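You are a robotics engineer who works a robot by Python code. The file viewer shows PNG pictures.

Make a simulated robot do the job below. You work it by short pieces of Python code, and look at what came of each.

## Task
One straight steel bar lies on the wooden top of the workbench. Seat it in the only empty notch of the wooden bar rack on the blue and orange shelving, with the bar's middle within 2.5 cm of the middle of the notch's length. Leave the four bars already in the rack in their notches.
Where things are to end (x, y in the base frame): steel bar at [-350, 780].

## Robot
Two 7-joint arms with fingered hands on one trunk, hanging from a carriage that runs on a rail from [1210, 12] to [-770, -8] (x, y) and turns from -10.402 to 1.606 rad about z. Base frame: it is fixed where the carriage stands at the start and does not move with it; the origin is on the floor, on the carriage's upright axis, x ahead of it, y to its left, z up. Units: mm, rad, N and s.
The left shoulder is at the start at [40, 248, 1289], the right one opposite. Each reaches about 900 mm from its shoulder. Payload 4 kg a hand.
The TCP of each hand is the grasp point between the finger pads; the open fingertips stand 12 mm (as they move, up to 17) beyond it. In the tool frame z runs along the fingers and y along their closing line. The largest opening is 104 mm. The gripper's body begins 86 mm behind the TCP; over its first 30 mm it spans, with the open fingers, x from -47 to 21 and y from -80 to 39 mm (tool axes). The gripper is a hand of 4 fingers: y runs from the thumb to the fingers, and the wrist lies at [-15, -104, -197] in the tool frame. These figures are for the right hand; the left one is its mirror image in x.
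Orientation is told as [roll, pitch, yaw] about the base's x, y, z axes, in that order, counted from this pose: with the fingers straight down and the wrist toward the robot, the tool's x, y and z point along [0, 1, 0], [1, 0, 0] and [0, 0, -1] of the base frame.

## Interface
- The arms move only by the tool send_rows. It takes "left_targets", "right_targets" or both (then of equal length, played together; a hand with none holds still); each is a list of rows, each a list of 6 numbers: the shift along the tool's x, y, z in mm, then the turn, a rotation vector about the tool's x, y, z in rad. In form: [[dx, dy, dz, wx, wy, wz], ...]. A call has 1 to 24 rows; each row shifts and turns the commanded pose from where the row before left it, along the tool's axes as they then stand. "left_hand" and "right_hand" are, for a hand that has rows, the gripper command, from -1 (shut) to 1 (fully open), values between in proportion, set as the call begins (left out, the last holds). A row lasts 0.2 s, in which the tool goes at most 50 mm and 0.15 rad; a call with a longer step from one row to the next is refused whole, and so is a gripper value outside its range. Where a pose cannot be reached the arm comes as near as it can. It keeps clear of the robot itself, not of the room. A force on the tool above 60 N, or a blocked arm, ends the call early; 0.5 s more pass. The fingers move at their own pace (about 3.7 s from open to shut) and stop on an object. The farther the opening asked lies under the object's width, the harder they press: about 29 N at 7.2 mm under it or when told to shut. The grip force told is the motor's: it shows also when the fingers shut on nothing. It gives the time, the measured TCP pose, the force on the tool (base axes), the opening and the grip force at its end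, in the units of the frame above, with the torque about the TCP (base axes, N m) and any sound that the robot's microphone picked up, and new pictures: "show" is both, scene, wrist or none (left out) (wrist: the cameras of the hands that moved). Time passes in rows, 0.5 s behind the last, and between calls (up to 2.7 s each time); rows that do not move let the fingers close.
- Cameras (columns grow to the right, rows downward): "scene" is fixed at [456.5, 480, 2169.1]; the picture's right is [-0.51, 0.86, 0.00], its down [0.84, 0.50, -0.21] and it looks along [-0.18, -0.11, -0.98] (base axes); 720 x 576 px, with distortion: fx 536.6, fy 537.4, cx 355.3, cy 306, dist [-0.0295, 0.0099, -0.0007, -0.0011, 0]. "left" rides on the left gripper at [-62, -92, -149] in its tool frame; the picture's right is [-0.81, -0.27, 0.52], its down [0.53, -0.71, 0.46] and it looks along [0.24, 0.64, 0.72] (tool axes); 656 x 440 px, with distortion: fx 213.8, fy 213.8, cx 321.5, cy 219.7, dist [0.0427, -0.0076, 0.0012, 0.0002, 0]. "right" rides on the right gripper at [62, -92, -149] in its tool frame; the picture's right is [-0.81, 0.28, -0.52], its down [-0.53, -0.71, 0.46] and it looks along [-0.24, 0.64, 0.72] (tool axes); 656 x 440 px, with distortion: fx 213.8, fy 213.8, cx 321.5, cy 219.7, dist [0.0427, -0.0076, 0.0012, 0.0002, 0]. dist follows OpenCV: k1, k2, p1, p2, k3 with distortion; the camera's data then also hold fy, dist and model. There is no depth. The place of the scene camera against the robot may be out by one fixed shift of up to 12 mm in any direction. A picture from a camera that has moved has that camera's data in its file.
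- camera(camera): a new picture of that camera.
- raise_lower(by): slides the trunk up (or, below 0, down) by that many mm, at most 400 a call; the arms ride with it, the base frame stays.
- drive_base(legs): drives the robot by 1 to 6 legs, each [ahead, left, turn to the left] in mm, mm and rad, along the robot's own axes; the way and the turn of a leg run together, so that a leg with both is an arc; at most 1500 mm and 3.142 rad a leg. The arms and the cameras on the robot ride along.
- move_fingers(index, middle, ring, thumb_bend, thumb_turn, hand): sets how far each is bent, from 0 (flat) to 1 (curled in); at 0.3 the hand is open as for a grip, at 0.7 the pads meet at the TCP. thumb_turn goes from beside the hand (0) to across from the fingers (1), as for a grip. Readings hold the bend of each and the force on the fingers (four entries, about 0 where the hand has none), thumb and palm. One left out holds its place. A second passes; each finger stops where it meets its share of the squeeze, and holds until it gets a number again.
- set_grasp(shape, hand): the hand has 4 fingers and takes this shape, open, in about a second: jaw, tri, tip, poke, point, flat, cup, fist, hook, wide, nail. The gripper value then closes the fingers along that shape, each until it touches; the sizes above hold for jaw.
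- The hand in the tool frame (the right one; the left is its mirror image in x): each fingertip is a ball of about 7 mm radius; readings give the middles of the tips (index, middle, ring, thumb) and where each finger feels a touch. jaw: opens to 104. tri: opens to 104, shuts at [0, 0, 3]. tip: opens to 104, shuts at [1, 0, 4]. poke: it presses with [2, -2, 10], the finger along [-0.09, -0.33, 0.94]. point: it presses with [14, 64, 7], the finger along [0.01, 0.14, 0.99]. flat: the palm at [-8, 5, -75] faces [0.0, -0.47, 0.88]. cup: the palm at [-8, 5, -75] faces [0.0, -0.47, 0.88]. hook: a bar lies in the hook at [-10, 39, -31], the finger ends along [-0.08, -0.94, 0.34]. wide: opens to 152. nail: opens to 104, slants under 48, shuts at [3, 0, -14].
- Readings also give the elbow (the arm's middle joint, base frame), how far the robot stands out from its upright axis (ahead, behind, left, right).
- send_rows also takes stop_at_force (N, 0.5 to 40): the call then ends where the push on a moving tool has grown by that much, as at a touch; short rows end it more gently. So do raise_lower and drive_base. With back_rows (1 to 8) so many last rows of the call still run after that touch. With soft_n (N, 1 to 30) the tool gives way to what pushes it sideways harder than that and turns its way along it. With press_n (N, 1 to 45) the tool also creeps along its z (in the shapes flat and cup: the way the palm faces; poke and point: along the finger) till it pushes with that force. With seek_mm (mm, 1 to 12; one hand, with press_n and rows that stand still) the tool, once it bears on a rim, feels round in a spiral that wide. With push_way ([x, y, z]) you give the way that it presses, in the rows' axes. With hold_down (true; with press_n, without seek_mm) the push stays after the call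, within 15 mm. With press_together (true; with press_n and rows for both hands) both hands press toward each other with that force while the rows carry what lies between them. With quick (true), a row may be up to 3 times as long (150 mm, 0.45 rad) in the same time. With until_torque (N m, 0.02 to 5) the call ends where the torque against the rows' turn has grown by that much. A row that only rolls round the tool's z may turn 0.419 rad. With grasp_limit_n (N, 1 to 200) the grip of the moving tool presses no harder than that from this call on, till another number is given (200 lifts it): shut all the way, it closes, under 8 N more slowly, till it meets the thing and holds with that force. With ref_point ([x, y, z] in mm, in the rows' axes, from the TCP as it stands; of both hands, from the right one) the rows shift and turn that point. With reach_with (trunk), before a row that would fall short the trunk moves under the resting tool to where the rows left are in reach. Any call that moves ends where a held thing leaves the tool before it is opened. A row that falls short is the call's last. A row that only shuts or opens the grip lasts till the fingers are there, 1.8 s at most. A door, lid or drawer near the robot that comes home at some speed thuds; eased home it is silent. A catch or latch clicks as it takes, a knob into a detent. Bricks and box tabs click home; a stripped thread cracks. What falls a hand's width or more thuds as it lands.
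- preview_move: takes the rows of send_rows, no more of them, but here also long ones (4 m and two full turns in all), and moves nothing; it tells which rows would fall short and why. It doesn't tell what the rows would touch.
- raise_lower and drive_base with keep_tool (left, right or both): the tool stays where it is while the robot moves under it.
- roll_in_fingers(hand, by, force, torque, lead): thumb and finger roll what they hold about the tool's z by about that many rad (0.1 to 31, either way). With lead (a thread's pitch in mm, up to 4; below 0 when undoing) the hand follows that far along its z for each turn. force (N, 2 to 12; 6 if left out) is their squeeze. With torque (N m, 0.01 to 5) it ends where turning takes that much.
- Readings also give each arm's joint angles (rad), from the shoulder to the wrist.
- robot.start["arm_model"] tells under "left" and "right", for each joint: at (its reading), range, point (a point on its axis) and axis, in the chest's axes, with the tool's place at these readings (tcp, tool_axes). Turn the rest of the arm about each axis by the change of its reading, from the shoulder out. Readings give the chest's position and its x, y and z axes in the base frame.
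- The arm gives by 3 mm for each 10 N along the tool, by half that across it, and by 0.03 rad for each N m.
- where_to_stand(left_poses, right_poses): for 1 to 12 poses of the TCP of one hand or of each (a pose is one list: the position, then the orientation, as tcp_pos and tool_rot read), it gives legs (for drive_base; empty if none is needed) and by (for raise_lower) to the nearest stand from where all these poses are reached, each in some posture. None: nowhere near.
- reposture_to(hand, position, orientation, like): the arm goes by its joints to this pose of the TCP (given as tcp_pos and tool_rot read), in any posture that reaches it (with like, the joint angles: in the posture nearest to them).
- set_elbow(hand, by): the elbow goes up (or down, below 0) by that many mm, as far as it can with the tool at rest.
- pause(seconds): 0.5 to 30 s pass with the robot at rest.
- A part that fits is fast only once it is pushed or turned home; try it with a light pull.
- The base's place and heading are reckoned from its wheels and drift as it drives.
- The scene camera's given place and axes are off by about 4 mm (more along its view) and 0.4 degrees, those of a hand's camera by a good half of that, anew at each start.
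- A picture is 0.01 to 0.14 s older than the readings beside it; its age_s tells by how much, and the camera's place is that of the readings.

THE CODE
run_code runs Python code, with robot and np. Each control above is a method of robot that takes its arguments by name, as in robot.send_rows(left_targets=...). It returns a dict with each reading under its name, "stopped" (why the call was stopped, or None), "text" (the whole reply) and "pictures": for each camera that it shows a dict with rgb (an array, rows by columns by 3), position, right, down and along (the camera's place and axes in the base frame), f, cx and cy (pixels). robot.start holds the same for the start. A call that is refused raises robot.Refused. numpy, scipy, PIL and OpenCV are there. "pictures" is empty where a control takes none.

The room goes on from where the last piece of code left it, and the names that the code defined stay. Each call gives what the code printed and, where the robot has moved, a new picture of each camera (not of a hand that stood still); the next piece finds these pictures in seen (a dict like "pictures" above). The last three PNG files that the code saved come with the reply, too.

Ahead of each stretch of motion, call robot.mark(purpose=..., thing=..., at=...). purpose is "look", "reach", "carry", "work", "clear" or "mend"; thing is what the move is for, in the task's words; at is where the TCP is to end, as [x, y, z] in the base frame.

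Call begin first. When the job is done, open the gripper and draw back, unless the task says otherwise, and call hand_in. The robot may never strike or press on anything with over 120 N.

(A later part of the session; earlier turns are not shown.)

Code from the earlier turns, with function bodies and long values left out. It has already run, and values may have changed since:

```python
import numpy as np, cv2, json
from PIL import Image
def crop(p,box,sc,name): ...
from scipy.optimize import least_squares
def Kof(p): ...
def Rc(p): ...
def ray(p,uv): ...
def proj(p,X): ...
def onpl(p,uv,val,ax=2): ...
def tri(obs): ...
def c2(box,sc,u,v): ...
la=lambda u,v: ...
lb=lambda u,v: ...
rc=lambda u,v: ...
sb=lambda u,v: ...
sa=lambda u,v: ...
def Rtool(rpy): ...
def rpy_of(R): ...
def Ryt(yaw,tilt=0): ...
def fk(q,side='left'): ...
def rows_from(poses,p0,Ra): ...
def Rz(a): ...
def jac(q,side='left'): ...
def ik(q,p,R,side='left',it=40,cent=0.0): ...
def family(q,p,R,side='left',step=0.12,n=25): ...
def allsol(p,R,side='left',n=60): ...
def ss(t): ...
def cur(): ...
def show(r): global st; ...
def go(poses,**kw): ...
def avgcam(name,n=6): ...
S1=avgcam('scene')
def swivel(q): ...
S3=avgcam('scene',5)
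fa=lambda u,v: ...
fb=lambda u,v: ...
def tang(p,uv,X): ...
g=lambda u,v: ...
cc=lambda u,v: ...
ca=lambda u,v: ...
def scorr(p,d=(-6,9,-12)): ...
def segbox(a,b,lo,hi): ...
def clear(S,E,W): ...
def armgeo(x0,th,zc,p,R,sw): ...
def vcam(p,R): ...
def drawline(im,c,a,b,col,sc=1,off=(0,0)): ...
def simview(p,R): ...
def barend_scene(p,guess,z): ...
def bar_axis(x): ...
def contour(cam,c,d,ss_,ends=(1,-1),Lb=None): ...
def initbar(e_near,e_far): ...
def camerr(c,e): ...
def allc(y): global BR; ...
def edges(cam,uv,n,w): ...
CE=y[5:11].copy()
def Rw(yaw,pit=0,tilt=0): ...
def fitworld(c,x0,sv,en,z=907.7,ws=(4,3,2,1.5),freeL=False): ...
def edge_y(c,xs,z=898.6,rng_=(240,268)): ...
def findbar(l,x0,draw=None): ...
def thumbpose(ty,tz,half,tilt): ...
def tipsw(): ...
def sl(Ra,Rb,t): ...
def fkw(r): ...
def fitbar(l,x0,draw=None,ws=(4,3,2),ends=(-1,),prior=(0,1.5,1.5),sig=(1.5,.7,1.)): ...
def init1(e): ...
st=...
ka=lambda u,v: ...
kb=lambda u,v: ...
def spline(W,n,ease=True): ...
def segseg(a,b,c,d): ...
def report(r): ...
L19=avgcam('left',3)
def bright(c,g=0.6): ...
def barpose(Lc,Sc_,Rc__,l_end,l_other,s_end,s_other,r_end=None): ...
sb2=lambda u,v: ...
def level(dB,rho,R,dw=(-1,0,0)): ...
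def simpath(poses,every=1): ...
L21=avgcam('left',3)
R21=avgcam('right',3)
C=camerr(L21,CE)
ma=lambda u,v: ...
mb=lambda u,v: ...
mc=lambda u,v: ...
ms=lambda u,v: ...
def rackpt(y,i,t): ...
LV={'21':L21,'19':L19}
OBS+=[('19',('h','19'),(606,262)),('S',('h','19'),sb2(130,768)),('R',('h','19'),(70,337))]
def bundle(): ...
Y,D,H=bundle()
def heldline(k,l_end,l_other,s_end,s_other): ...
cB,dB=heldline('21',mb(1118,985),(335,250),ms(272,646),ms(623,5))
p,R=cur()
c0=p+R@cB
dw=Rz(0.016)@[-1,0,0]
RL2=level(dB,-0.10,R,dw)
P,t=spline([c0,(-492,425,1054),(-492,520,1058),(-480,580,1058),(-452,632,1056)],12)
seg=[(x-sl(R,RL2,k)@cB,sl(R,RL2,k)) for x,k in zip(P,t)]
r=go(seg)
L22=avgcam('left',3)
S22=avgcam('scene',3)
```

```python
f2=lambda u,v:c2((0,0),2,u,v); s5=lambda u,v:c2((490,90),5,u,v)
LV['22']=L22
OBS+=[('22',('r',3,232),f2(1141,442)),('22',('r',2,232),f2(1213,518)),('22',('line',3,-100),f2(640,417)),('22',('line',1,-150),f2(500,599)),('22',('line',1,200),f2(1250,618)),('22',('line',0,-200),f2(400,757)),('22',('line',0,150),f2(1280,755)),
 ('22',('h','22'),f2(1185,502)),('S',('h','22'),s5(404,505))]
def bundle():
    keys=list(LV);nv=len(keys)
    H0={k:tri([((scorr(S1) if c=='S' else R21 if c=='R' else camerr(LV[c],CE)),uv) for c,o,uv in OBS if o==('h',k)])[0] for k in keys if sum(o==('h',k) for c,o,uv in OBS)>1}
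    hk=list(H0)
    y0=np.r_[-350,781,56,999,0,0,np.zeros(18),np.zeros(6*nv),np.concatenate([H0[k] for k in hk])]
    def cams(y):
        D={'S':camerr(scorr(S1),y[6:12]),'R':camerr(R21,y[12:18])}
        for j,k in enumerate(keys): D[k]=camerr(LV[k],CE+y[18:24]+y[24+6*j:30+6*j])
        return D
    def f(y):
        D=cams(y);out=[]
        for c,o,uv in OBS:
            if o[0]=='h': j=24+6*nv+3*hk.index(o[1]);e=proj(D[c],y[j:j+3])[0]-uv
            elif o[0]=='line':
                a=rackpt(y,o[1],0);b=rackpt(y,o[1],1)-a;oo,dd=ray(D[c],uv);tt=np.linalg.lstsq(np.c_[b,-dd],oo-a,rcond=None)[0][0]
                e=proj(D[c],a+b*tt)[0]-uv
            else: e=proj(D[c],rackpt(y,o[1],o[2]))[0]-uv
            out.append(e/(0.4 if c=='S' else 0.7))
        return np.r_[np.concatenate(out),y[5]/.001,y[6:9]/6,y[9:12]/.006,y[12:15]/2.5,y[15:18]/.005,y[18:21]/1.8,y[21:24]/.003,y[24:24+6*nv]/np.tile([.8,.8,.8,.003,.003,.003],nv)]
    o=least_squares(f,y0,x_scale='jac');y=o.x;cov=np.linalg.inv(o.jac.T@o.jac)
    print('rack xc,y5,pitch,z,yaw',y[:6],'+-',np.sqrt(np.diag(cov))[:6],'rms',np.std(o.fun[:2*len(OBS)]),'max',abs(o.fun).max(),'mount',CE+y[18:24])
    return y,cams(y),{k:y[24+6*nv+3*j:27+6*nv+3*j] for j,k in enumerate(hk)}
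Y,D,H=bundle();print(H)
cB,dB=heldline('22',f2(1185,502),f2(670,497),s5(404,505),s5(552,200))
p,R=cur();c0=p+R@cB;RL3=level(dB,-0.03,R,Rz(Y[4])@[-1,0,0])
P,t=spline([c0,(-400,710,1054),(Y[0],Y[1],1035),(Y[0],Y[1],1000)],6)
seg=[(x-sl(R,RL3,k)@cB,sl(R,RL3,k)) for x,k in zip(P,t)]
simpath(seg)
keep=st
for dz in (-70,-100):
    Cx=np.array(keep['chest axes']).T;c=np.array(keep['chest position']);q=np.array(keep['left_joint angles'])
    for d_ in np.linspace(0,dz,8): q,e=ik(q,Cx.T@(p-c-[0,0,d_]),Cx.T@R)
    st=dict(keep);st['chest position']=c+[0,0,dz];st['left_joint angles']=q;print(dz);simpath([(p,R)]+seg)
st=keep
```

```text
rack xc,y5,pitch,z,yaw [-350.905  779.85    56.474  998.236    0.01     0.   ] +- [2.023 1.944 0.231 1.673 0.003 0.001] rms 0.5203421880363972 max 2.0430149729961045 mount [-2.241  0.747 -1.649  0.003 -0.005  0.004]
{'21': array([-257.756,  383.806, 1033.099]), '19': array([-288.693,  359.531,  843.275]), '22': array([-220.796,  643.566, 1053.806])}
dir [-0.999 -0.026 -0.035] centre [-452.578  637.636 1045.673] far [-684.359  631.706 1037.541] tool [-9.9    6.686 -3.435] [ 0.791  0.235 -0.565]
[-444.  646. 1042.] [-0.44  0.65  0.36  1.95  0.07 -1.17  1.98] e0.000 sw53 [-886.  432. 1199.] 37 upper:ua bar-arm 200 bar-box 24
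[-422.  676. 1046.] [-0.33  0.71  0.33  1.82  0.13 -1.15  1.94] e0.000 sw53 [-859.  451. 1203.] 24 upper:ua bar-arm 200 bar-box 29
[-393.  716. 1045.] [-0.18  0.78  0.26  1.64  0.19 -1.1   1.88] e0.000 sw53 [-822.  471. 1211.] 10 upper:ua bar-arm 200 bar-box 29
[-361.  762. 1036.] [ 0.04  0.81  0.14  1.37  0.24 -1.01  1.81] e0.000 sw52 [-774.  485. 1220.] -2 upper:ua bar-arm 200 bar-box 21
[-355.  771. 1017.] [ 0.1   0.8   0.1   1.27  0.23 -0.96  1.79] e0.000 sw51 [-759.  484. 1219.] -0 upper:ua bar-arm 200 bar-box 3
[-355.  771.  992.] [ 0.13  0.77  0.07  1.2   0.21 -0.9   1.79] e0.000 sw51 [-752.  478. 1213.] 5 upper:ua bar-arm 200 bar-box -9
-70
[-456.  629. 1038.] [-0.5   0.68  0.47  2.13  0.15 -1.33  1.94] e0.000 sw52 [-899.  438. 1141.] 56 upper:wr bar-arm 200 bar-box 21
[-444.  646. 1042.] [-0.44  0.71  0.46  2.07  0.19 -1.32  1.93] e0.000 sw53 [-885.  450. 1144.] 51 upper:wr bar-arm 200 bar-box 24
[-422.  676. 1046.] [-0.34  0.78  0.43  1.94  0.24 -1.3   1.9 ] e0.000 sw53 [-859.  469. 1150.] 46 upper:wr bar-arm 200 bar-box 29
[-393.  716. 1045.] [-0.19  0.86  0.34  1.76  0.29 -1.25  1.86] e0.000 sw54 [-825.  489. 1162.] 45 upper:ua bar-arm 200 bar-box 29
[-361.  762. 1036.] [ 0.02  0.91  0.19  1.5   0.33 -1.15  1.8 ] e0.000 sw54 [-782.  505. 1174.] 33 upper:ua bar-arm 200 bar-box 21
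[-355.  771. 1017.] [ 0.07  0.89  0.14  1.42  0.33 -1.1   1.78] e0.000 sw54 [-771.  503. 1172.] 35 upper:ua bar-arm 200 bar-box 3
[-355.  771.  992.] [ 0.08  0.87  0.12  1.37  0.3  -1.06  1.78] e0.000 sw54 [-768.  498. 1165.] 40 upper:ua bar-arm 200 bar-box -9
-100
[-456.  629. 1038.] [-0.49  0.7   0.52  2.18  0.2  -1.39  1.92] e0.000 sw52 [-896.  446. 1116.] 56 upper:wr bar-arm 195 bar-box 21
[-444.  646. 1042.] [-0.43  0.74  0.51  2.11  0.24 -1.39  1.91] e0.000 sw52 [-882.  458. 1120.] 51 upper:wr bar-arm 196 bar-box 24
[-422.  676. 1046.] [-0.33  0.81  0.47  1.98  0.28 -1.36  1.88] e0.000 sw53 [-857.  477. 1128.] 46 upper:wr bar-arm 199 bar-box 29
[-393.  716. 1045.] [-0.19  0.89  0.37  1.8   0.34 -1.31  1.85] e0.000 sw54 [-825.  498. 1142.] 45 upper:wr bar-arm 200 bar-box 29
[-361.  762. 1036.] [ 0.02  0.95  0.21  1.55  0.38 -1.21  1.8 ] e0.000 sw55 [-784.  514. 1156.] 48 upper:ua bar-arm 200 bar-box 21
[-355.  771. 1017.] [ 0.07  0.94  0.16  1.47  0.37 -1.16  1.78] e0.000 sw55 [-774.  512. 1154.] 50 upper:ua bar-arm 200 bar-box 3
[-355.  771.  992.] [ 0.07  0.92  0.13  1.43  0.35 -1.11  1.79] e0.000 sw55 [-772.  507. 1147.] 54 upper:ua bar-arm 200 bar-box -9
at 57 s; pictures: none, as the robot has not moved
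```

```python
cB=np.array([-13.8,-1,-10.5]);p,R=cur();c0=p+R@cB;d=c0-H['22'];print(c0,np.linalg.norm(d));d/=np.linalg.norm(d);print(d)
d=(d+np.array([-0.999,-0.026,-0.01]))/2;dB=R.T@d/np.linalg.norm(d)
RL3=level(dB,-0.02,R,Rz(Y[4])@[-1,0,0])
P,t=spline([c0,(-425,672,1060),(-385,735,1059),(-356,774,1050),(Y[0],Y[1],1032)],10)
seg=[(x-sl(R,RL3,k)@cB,sl(R,RL3,k)) for x,k in zip(P,t)]
Cx=np.array(keep['chest axes']).T;c=np.array(keep['chest position']);q=np.array(keep['left_joint angles'])
q,e=ik(q,Cx.T@(p-c),Cx.T@R)
for qq in family(q,Cx.T@(p-c),Cx.T@R,step=0.3,n=4):
    if swivel(qq)<45:
        st=dict(keep);st['left_joint angles']=qq;print();simpath([(p,R)]+seg[5::2])
st=keep
```

```text
[-451.808  630.691 1054.355] 231.3707916391681
[-0.998 -0.056  0.002]

[-456.  629. 1038.] [-0.08 -0.06  0.71  2.   -0.17 -1.12  1.2 ] e0.000 sw1 [-775.  243. 1113.] 56 upper:wr bar-arm 185 bar-box 33
[-390.  732. 1042.] [ 0.18  0.21  0.72  1.58 -0.11 -1.08  1.17] e0.000 sw2 [-707.  343. 1135.] 50 upper:wr bar-arm 185 bar-box 38
[-363.  770. 1035.] [ 0.3   0.3   0.69  1.35 -0.11 -1.    1.16] e0.000 sw2 [-680.  377. 1155.] 56 upper:wr bar-arm 185 bar-box 31
[-356.  778. 1015.] [ 0.33  0.32  0.69  1.25 -0.11 -0.93  1.17] e0.000 sw2 [-674.  384. 1161.] 76 upper:wr bar-arm 185 bar-box 11

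[-456.  629. 1038.] [-0.2   0.09  0.6   2.   -0.12 -1.14  1.4 ] e0.000 sw13 [-818.  283. 1119.] 56 upper:wr bar-arm 185 bar-box 33
[-390.  732. 1042.] [ 0.08  0.33  0.6   1.58 -0.03 -1.09  1.34] e0.000 sw15 [-742.  373. 1141.] 50 upper:wr bar-arm 185 bar-box 38
[-363.  770. 1035.] [ 0.21  0.42  0.56  1.35 -0.02 -1.01  1.32] e0.000 sw14 [-711.  402. 1160.] 56 upper:wr bar-arm 185 bar-box 31
[-356.  778. 1015.] [ 0.25  0.43  0.55  1.25 -0.02 -0.94  1.31] e0.000 sw14 [-702.  407. 1165.] 65 upper:ua bar-arm 185 bar-box 11

[-456.  629. 1038.] [-0.31  0.26  0.51  2.   -0.07 -1.16  1.6 ] e0.000 sw26 [-854.  328. 1135.] 56 upper:wr bar-arm 185 bar-box 33
[-390.  732. 1042.] [-0.01  0.48  0.48  1.58  0.05 -1.09  1.51] e0.000 sw27 [-774.  407. 1156.] 50 upper:wr bar-arm 185 bar-box 38
[-363.  770. 1035.] [ 0.14  0.54  0.43  1.35  0.08 -1.01  1.47] e0.000 sw27 [-738.  430. 1173.] 49 upper:ua bar-arm 185 bar-box 31
[-356.  778. 1015.] [ 0.18  0.55  0.4   1.25  0.07 -0.94  1.47] e0.000 sw27 [-727.  433. 1177.] 47 upper:ua bar-arm 185 bar-box 11

[-456.  629. 1038.] [-0.4   0.43  0.43  2.   -0.02 -1.17  1.8 ] e0.000 sw39 [-882.  374. 1162.] 56 upper:wr bar-arm 185 bar-box 33
[-390.  732. 1042.] [-0.09  0.63  0.37  1.58  0.14 -1.07  1.69] e0.000 sw41 [-800.  442. 1181.] 40 upper:ua bar-arm 185 bar-box 38
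[-363.  770. 1035.] [ 0.07  0.68  0.29  1.35  0.17 -0.99  1.63] e0.000 sw40 [-761.  459. 1195.] 25 upper:ua bar-arm 185 bar-box 31
[-356.  778. 1015.] [ 0.13  0.67  0.26  1.25  0.16 -0.92  1.62] e0.000 sw39 [-747.  459. 1196.] 24 upper:ua bar-arm 185 bar-box 11
at 57 s; pictures: none, as the robot has not moved
```

```python
rows=rows_from(seg,p,R)
r=robot.set_elbow(hand='left',by=-60);show(r);report(r)
if r['stopped'] is None and swivel(r['left_joint angles'])<36 and np.linalg.norm(np.array(r['left_tcp_pos'])-p)<5 and r['left_ft_force'][2]<-8:
    r=robot.send_rows(left_targets=rows);show(r);report(r)
L23=avgcam('left',3);S23=avgcam('scene',5);T23=cur()
crop(bright(L23),(0,0,656,440),2,'a.png');crop(bright(S23),(490,90,690,280),5,'b.png')
```

```text
stopped None
time_s 57.7
left_tcp_pos [-456.7, 628.8, 1037.3]
left_tool_rot [-0.634, 0.095, 1.833]
left_ft_force [-0.3, -0.3, -9.9]
left_ft_torque [-0.03, 0.06, 0.02]
left_grip_width 2.1
left_grip_force 29.1
left_finger forces [21.3, 0.6, 0.5, 0.0, 23.7, 0.1]
left_fingertips [[-6.4, 8.6, 4.6], [10.6, 1.5, -0.2], [25.1, 2.3, -2.6], [-0.7, -6.4, 1.2]]
left_joint angles [-0.33, 0.302, 0.492, 2.0, -0.056, -1.164, 1.646]
left_elbow [-865.0, 340.6, 1141.0]
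robot x, y, heading [-766.7, -7.5, 0.173]
stands out [719.0, 101.0, 618.0, 337.0]
chest position [-767.0, -9.1, 1438.7]
sw 29 clear (np.float64(56.50816363336389), 'upper:wr') fk [-456.6  628.  1037.2] [[-8.0, 9.3, -3.6], [8.5, 12.6, -15.3], [31.8, 23.1, -44.4], [-2.8, -4.4, -5.4]] []
stopped None
time_s 60.2
left_tcp_pos [-355.4, 780.1, 1015.8]
left_tool_rot [-0.625, 0.116, 1.801]
left_ft_force [0.3, -0.3, -9.7]
left_ft_torque [-0.09, 0.07, -0.02]
left_grip_width 2.2
left_grip_force 29.2
left_finger forces [21.8, 0.3, 1.1, 0.1, 23.2, 0.1]
left_fingertips [[-6.7, 8.5, 4.3], [10.0, -0.3, -1.0], [26.3, -0.9, -2.1], [-1.5, -6.0, 1.3]]
left_joint angles [0.176, 0.571, 0.38, 1.241, 0.091, -0.935, 1.487]
left_elbow [-728.6, 439.4, 1180.5]
robot x, y, heading [-766.8, -7.5, 0.173]
stands out [719.0, 94.0, 750.0, 337.0]
chest position [-767.4, -8.8, 1439.0]
sw 29 clear (np.float64(42.83592572208782), 'upper:ua') fk [-356.2  779.6 1016.6] [[-8.1, 9.3, -3.5], [7.9, 11.6, -14.7], [32.6, 21.2, -43.7], [-3.2, -4.6, -6.4]] []
at 60 s; pictures: scene, left, a.png, b.png
```

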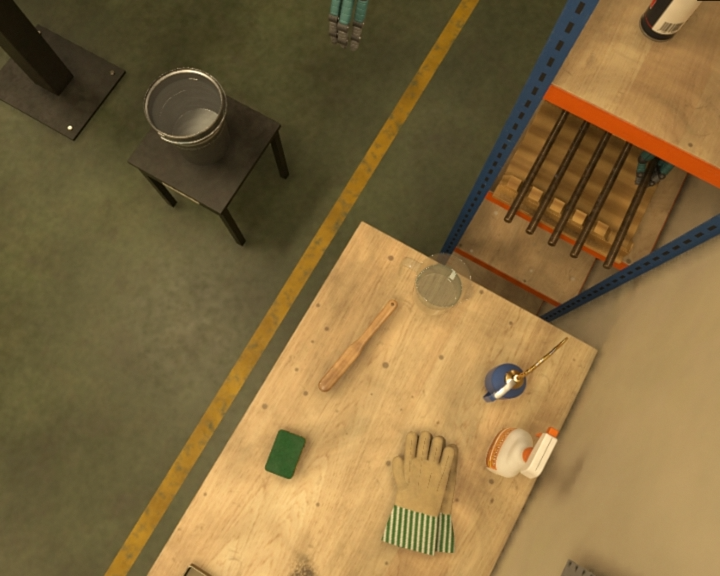

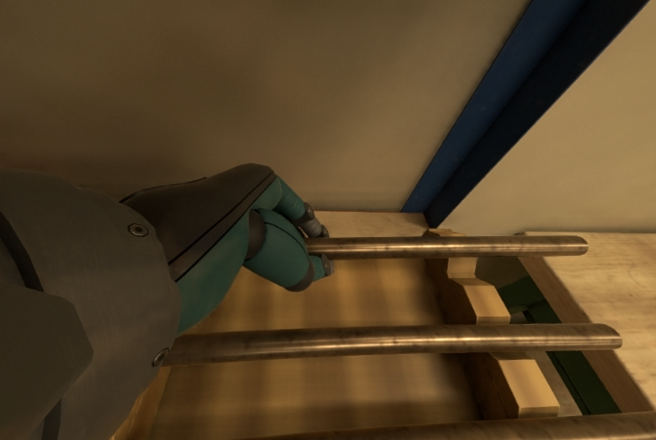

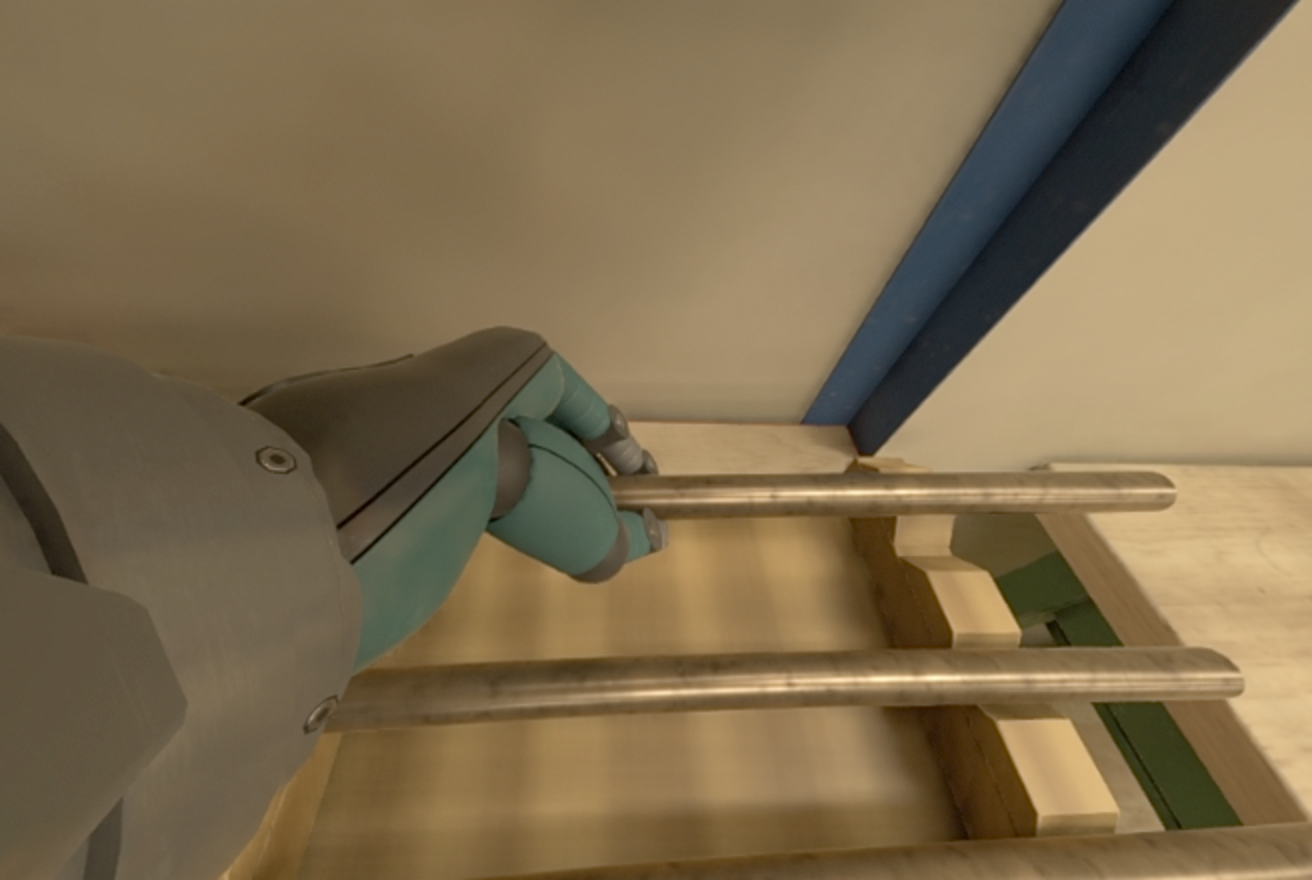

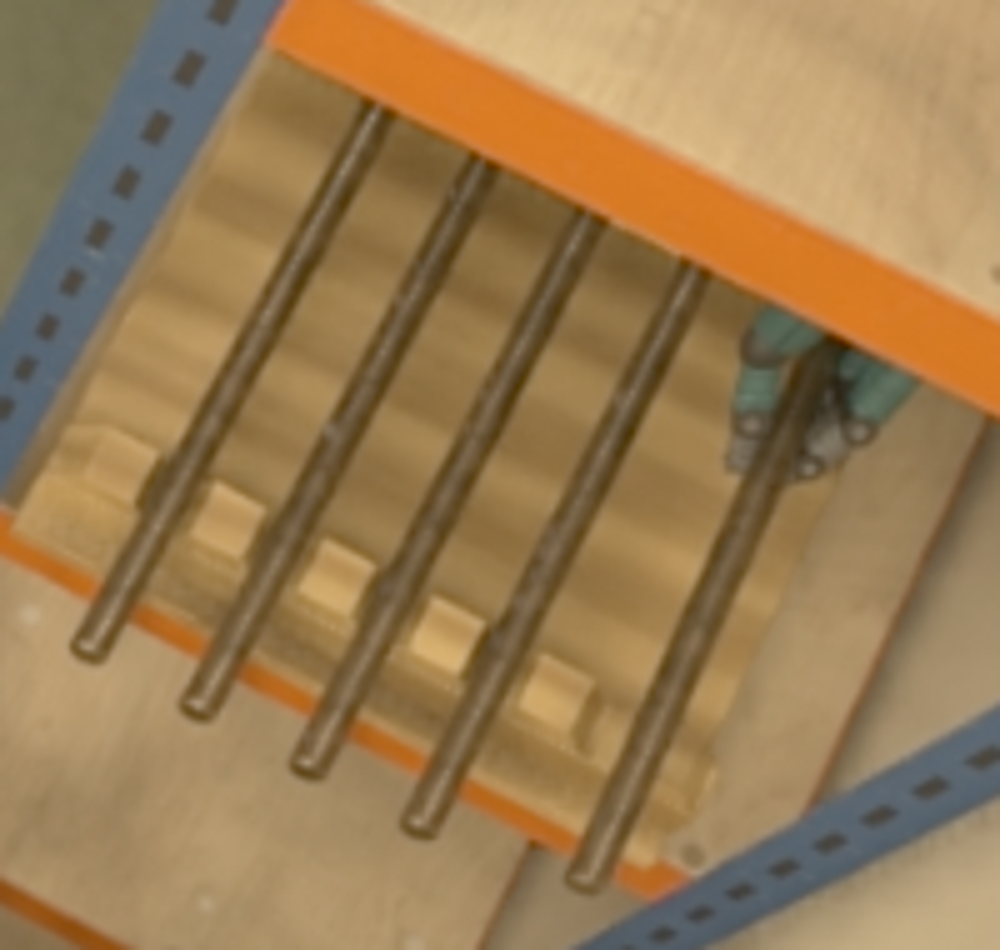

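```python
LV['23']=L23
OBS+=[('23',('r',3,232),f2(1218,672)),('23',('line',3,-100),f2(420,696)),('23',('line',3,0),f2(800,680)),
 ('23',('h','23'),f2(1156,491)),('S',('h','23'),s5(586,875))]
Y,D,H=bundle();print(H['23'],'notch end',rackpt(Y,4,232))
c1,d1=heldline('23',f2(1156,491),f2(680,496.5),s5(586,875),s5(775,465))
p,R=cur()
# where the scene line of the bar lies at several heights near the hand
for z in (1026,1030,1034): print(z,onpl(D['S'],s5(775,465),z),onpl(D['23'],f2(680,496.5),z))
for t_ in st['left_touch']: print(p+R@np.array(t_))
print(tipsw())
```

```text
rack xc,y5,pitch,z,yaw [-350.627  779.551   56.389  998.86     0.008    0.   ] +- [1.958 1.783 0.207 1.576 0.003 0.001] rms 0.5169962057319394 max 2.0671897384833926 mount [-2.267  0.542 -1.58   0.002 -0.005  0.004]
[-119.558  794.901 1026.677] notch end [-118.634  781.465  998.908]
dir [-1.    -0.018 -0.025] centre [-351.448  790.61  1020.957] far [-583.338  786.318 1015.237] tool [-8.694  8.671 -1.376] [ 0.793  0.211 -0.572]
1026 [-344.674  788.917 1026.   ] [-343.596  788.343 1026.   ]
1030 [-341.859  787.842 1030.   ] [-344.448  786.112 1030.   ]
1034 [-339.043  786.768 1034.   ] [-345.301  783.882 1034.   ]
[-353.306  790.979 1022.25 ]
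[-372.833  788.716 1021.707]
[-411.271  790.58  1029.601]
[-355.663  776.185 1023.347]
[[-349.598  790.183 1015.246]
 [-363.664  777.258 1010.829]
 [-376.797  772.541 1002.311]
 [-352.111  774.729 1016.319]]
at 60 s; pictures: none, as the robot has not moved
```

```python
p,R=cur();Rn=Rz(-0.023)@R
poses=[(p+[0.3*a,-7.7*a,-dz],sl(R,Rn,a)) for a,dz in ((.25,3),(.6,7),(.9,11.5),(1,16),(1,20),(1,23.5),(1,26),(1,28),(1,29.7),(1,31.2),(1,32.7),(1,34))]
r=go(poses,stop_at_force=7);report(r);print(tipsw())
L24=avgcam('left',3);S24=avgcam('scene',5);T24=cur()
crop(bright(L24),(0,0,656,440),2,'a.png');crop(bright(S24),(490,90,690,280),5,'b.png')
print('seated end would show at',(proj(D['S'],[rackpt(Y,4,232),rackpt(Y,4,10)])+.5-[490,90])*5)
```

```text
stopped None
time_s 63.1
left_tcp_pos [-355.7, 773.5, 983.6]
left_tool_rot [-0.628, 0.113, 1.773]
left_ft_force [1.1, 3.8, -5.7]
left_ft_torque [-0.08, 0.08, -0.12]
left_grip_width 2.4
left_grip_force 29.3
left_finger forces [20.8, 0.1, 2.8, 0.1, 21.0, 0.1]
left_fingertips [[-6.1, 5.2, 3.4], [10.1, 0.7, 0.0], [26.8, -1.5, -1.6], [-0.8, -6.0, 0.7]]
left_joint angles [0.171, 0.545, 0.368, 1.176, 0.089, -0.846, 1.471]
left_elbow [-729.6, 433.2, 1177.2]
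robot x, y, heading [-766.7, -7.5, 0.173]
stands out [720.0, 94.0, 745.0, 336.0]
chest position [-766.3, -7.1, 1438.8]
sw 29 clear (np.float64(46.92403586721706), 'upper:ua') fk [-354.5  773.3  983.3] [[-7.3, 6.2, -4.4], None, [32.2, 21.3, -48.1], [-2.7, -3.7, -6.8]] []
[[-349.964  780.046  983.841]
 [-363.712  771.885  977.625]
 [-377.239  765.9    969.41 ]
 [-353.463  767.862  984.181]]
seated end would show at [[531.703 880.049]
 [723.611 487.791]]
at 63 s; pictures: scene, left, a.png, b.png
```

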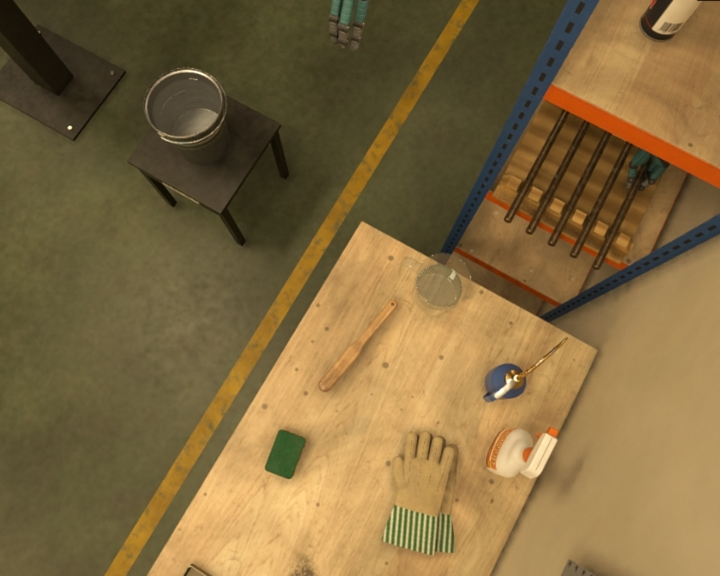

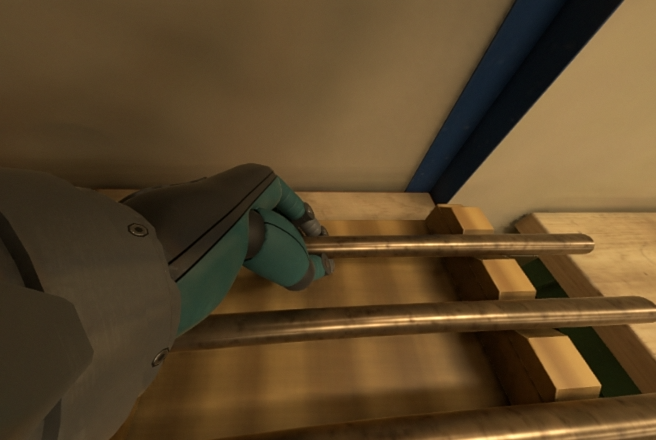

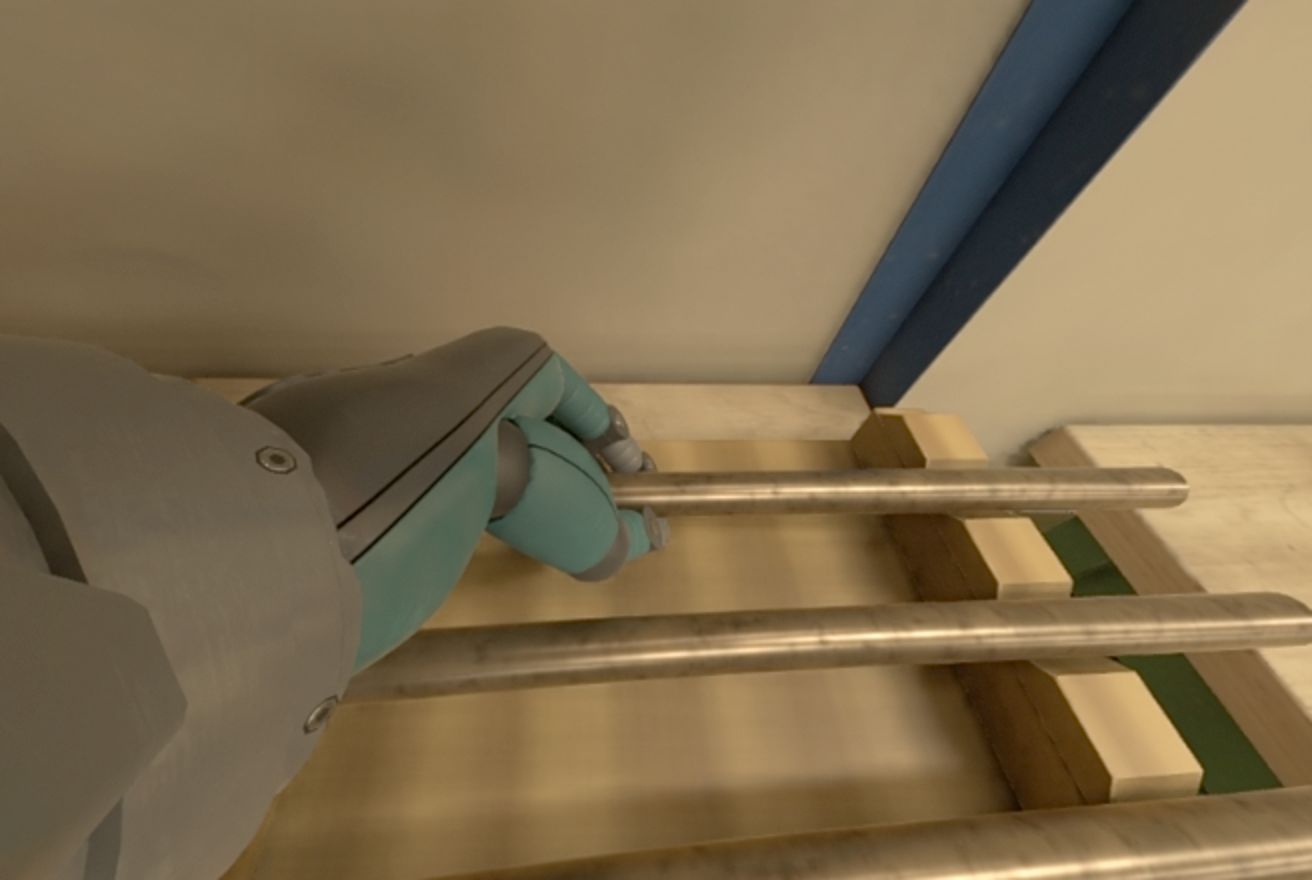

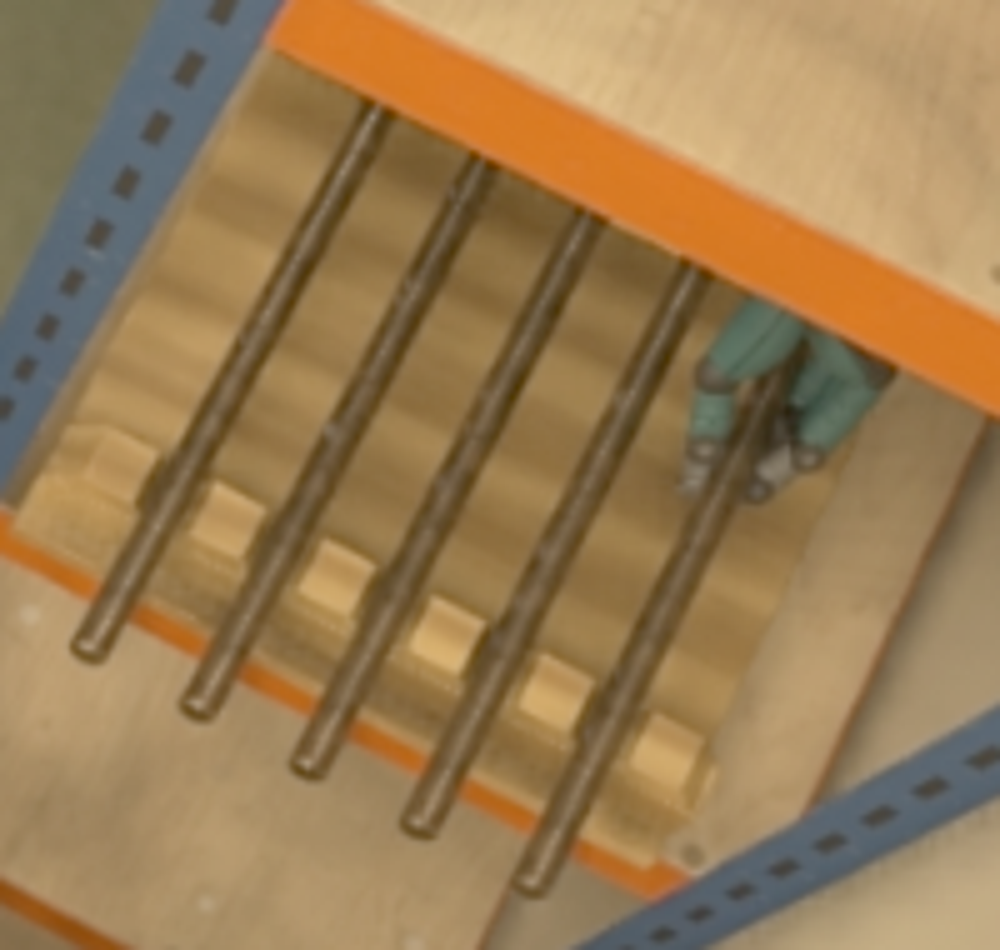

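```python
robot.mark(purpose='clear',thing='steel bar',at=[-420,370,1050])
p,R=cur()
r=go([(p+[0,dy,dz],R) for dy,dz in ((1,0),(1.5,0),(2,0),(3,0),(4.5,0.5),(6,1.5),(7,3))],left_hand=38/52-1);report(r);print(tipsw())
L25=avgcam('left',3);S25=avgcam('scene',5)
crop(bright(L25),(0,0,656,440),2,'a.png');crop(bright(S25),(490,90,690,280),5,'b.png')
```

```text
stopped None
time_s 65.0
left_tcp_pos [-353.3, 780.9, 987.6]
left_tool_rot [-0.632, 0.111, 1.776]
left_ft_force [-0.4, -0.9, 2.7]
left_ft_torque [0.04, 0.11, 0.02]
left_grip_width 37.4
left_grip_force 0.0
left_finger forces [0.0, 0.0, 2.9, 0.0, 0.0, 0.0]
left_fingertips [[-5.6, 27.0, 4.7], [11.5, 26.4, 3.9], [28.2, 30.1, 0.4], [0.0, -26.8, 3.0]]
left_joint angles [0.187, 0.555, 0.37, 1.157, 0.093, -0.841, 1.464]
left_elbow [-724.8, 435.9, 1178.3]
robot x, y, heading [-766.8, -7.5, 0.173]
stands out [720.0, 94.0, 768.0, 336.0]
chest position [-766.2, -6.9, 1438.8]
sw 28 clear (np.float64(43.887678895468895), 'upper:ua') fk [-353.5  781.1  988.1] [None, None, [30.7, 30.7, 7.9], None] []
[[-351.615  808.605  984.128]
 [-365.25   804.088  974.796]
 [-381.057  803.757  967.388]
 [-346.083  754.922  988.163]]
at 65 s; pictures: scene, left, a.png, b.png
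```

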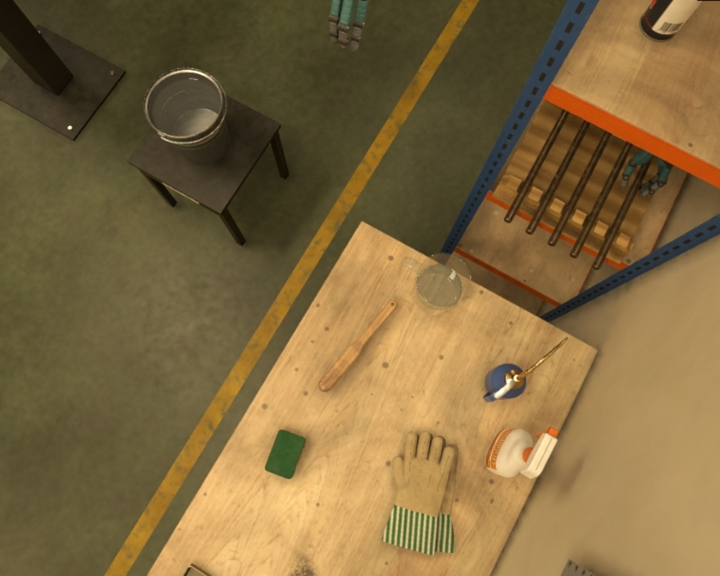

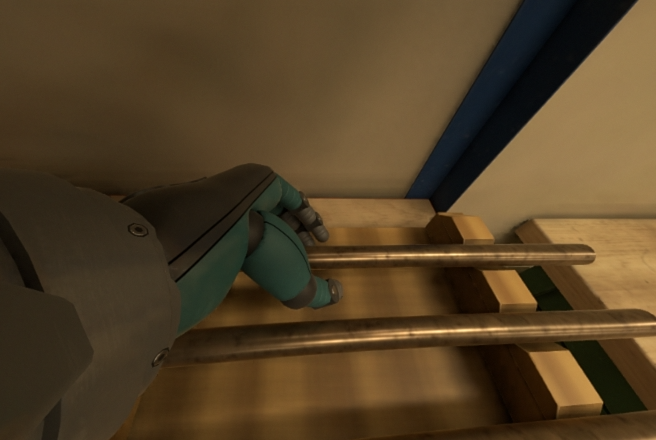

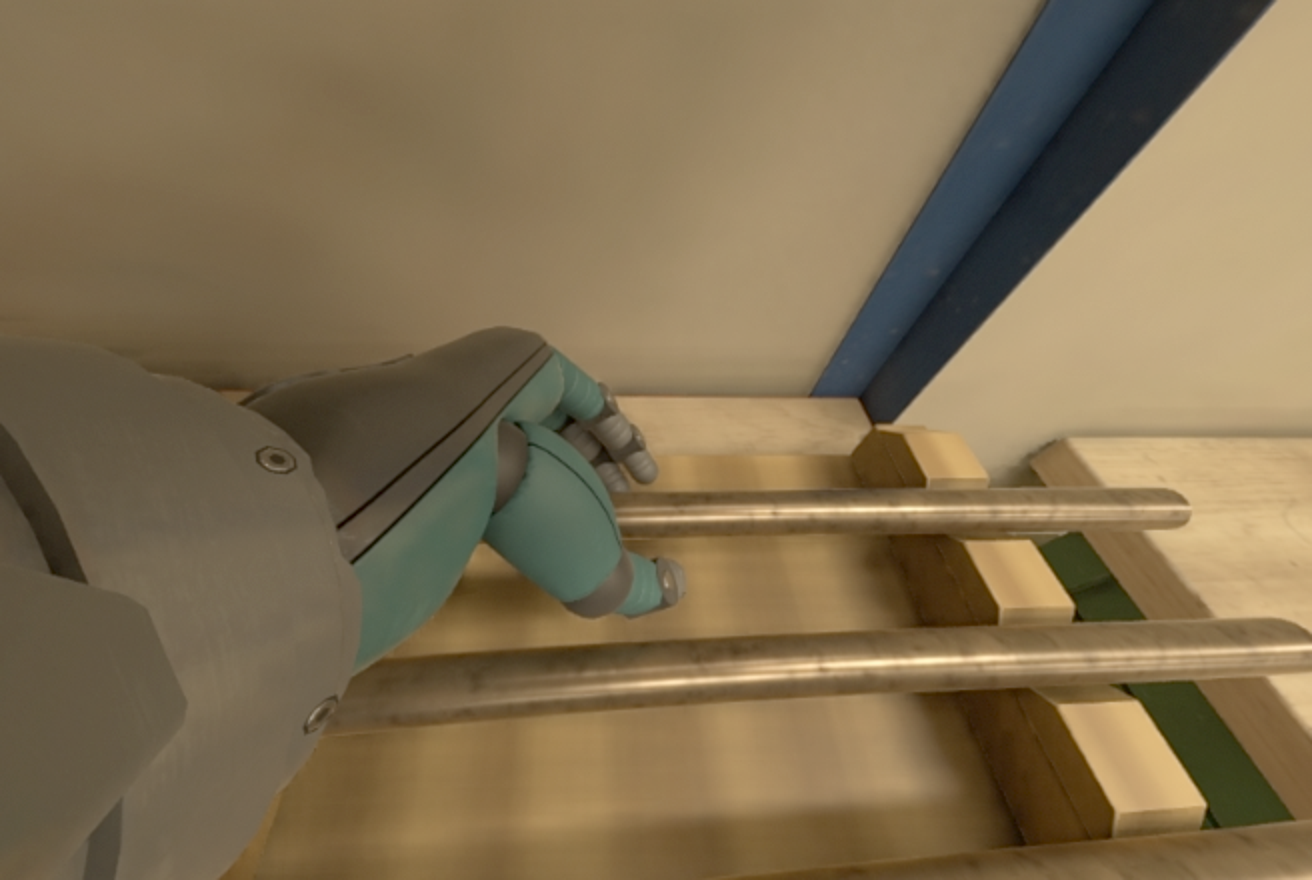

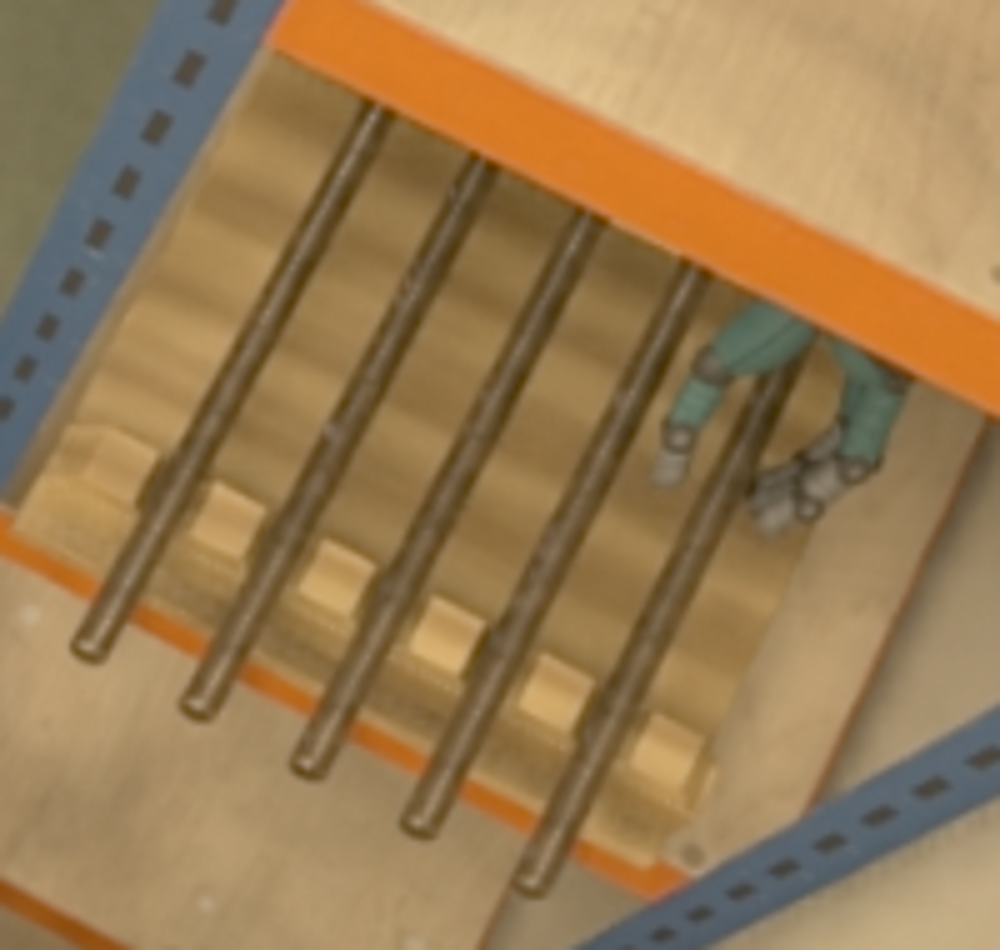

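```python
p,R=cur()
W=[p+[0,0,10],p+[0,0,27],p+[0,0,46],p+[0,-2,60],p+[-2,-16,67],p+[-7,-48,68]]+[np.array([-367-7*i,692-44*i,1055.5]) for i in range(7)]+[np.array([-415,392,1055.]),np.array([-418,370,1054.])]
poses=[(np.array(w),R) for w in W]
simpath(poses);print(robot.preview_move(left_targets=rows_from(poses,p,R))['text'])
```

```text
[-353.  781.  998.] [ 0.18  0.56  0.37  1.19  0.1  -0.87  1.46] e0.000 sw28 [-726.  437. 1179.] 43 upper:ua bar-arm 185 bar-box -8
[-353.  781. 1015.] [ 0.17  0.57  0.38  1.23  0.11 -0.91  1.46] e0.000 sw29 [-729.  439. 1181.] 41 upper:ua bar-arm 185 bar-box 9
[-353.  781. 1034.] [ 0.17  0.58  0.39  1.28  0.12 -0.96  1.45] e0.000 sw29 [-731.  442. 1183.] 39 upper:ua bar-arm 185 bar-box 28
[-353.  779. 1048.] [ 0.16  0.59  0.4   1.32  0.13 -1.    1.45] e0.000 sw29 [-733.  444. 1184.] 38 upper:ua bar-arm 185 bar-box 42
[-355.  765. 1055.] [ 0.13  0.57  0.41  1.4   0.12 -1.04  1.47] e0.000 sw29 [-741.  438. 1178.] 37 upper:wr bar-arm 185 bar-box 49
[-360.  733. 1056.] [ 0.06  0.52  0.41  1.53  0.08 -1.1   1.51] e0.000 sw28 [-756.  423. 1167.] 36 upper:wr bar-arm 185 bar-box 50
[-367.  692. 1056.] [-0.01  0.46  0.41  1.67  0.03 -1.15  1.56] e0.000 sw28 [-773.  403. 1154.] 37 upper:wr bar-arm 185 bar-box 50
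[-374.  648. 1056.] [-0.08  0.4   0.39  1.81 -0.03 -1.21  1.61] e0.000 sw26 [-790.  380. 1143.] 37 upper:wr bar-arm 185 bar-box 50
[-381.  604. 1056.] [-0.14  0.34  0.35  1.93 -0.1  -1.26  1.65] e0.000 sw24 [-805.  357. 1135.] 37 upper:wr bar-arm 185 bar-box 50
[-388.  560. 1056.] [-0.2   0.27  0.3   2.04 -0.18 -1.3   1.69] e0.000 sw22 [-818.  334. 1129.] 37 upper:wr bar-arm 185 bar-box 50
[-395.  516. 1056.] [-0.25  0.21  0.23  2.13 -0.27 -1.34  1.74] e0.000 sw18 [-831.  310. 1126.] 46 upper:wr bar-arm 185 bar-box 16
[-402.  472. 1056.] [-0.3   0.16  0.14  2.2  -0.37 -1.37  1.78] e0.000 sw14 [-843.  287. 1124.] 70 upper:wr bar-arm 182 bar-box -9
[-409.  428. 1056.] [-0.34  0.1   0.04  2.26 -0.48 -1.4   1.82] e0.000 sw8 [-854.  265. 1125.] 102 upper:wr bar-arm 176 bar-box 11
[-415.  392. 1055.] [-0.38  0.06 -0.05  2.3  -0.58 -1.42  1.87] e0.000 sw3 [-863.  247. 1126.] 132 upper:wr bar-arm 171 bar-box 47
[-418.  370. 1054.] [-0.4   0.04 -0.11  2.31 -0.64 -1.43  1.89] e0.000 sw-1 [-868.  236. 1128.] 152 upper:wr bar-arm 168 bar-box 69
every row is in reach
left fingertips at the last pose, as now bent (base frame): [[-418.0, 395.0, 1050.0], [-432.0, 391.0, 1040.0], [-448.0, 391.0, 1033.0], [-413.0, 342.0, 1053.0]]
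at 65 s; pictures: scene
```

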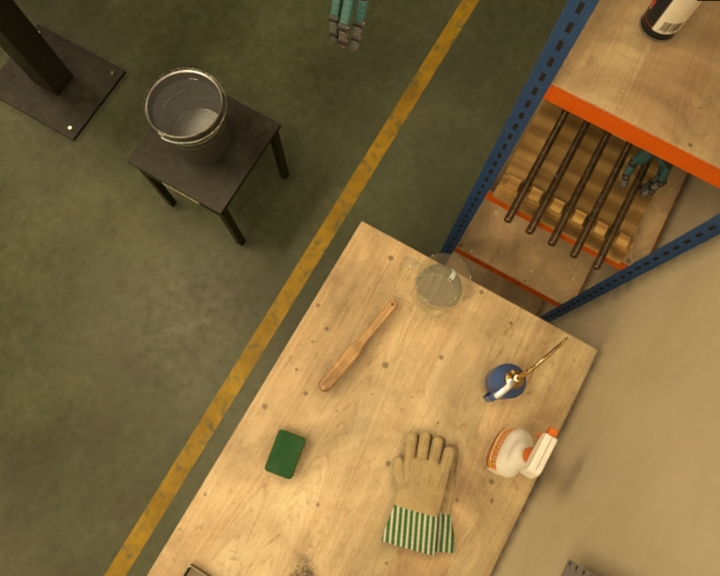

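```python
rows=rows_from(poses,p,R)
r=robot.send_rows(left_targets=rows[:5]);st=r;print(r['stopped'],r['left_tcp_pos'],r['left_ft_force'],r['left_finger forces'])
if r['stopped'] is None and np.linalg.norm(r['left_ft_force'])<3:
    r=robot.send_rows(left_targets=rows[5:],left_hand=1);show(r);report(r)
L26=avgcam('left',4);S26=avgcam('scene',5)
crop(bright(L26),(200,80,560,240),4,'a.png');crop(bright(S26),(490,90,690,280),5,'b.png')
Image.fromarray(np.hstack([S3['rgb'],S26['rgb']])).save('c.png')
```

```text
None [-356.6, 763.4, 1052.1] [0.4, -0.6, -0.5] [0.0, 0.0, 0.1, 0.1, 0.0, 0.1]
stopped None
time_s 69.6
left_tcp_pos [-422.2, 368.4, 1052.1]
left_tool_rot [-0.631, 0.112, 1.777]
left_ft_force [-0.3, -0.2, -0.9]
left_ft_torque [-0.01, 0.01, 0.0]
left_grip_width 96.0
left_grip_force 0.0
left_finger forces [0.1, 0.0, 0.0, 0.0, 0.0, 0.0]
left_fingertips [[-5.5, 58.7, 3.2], [10.7, 59.0, 3.4], [28.1, 59.1, 0.9], [0.4, -58.8, 0.6]]
left_joint angles [-0.382, 0.222, -0.176, 2.309, -0.562, -1.525, 2.044]
left_elbow [-872.6, 294.6, 1133.1]
robot x, y, heading [-766.8, -7.5, 0.173]
stands out [720.0, 123.0, 389.0, 336.0]
chest position [-767.4, -6.7, 1439.9]
sw 11 clear (np.float64(132.59340661067148), 'upper:ua') fk [-421.8  369.3 1053.1] None []
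at 70 s; pictures: scene, left, a.png, b.png, c.png
```

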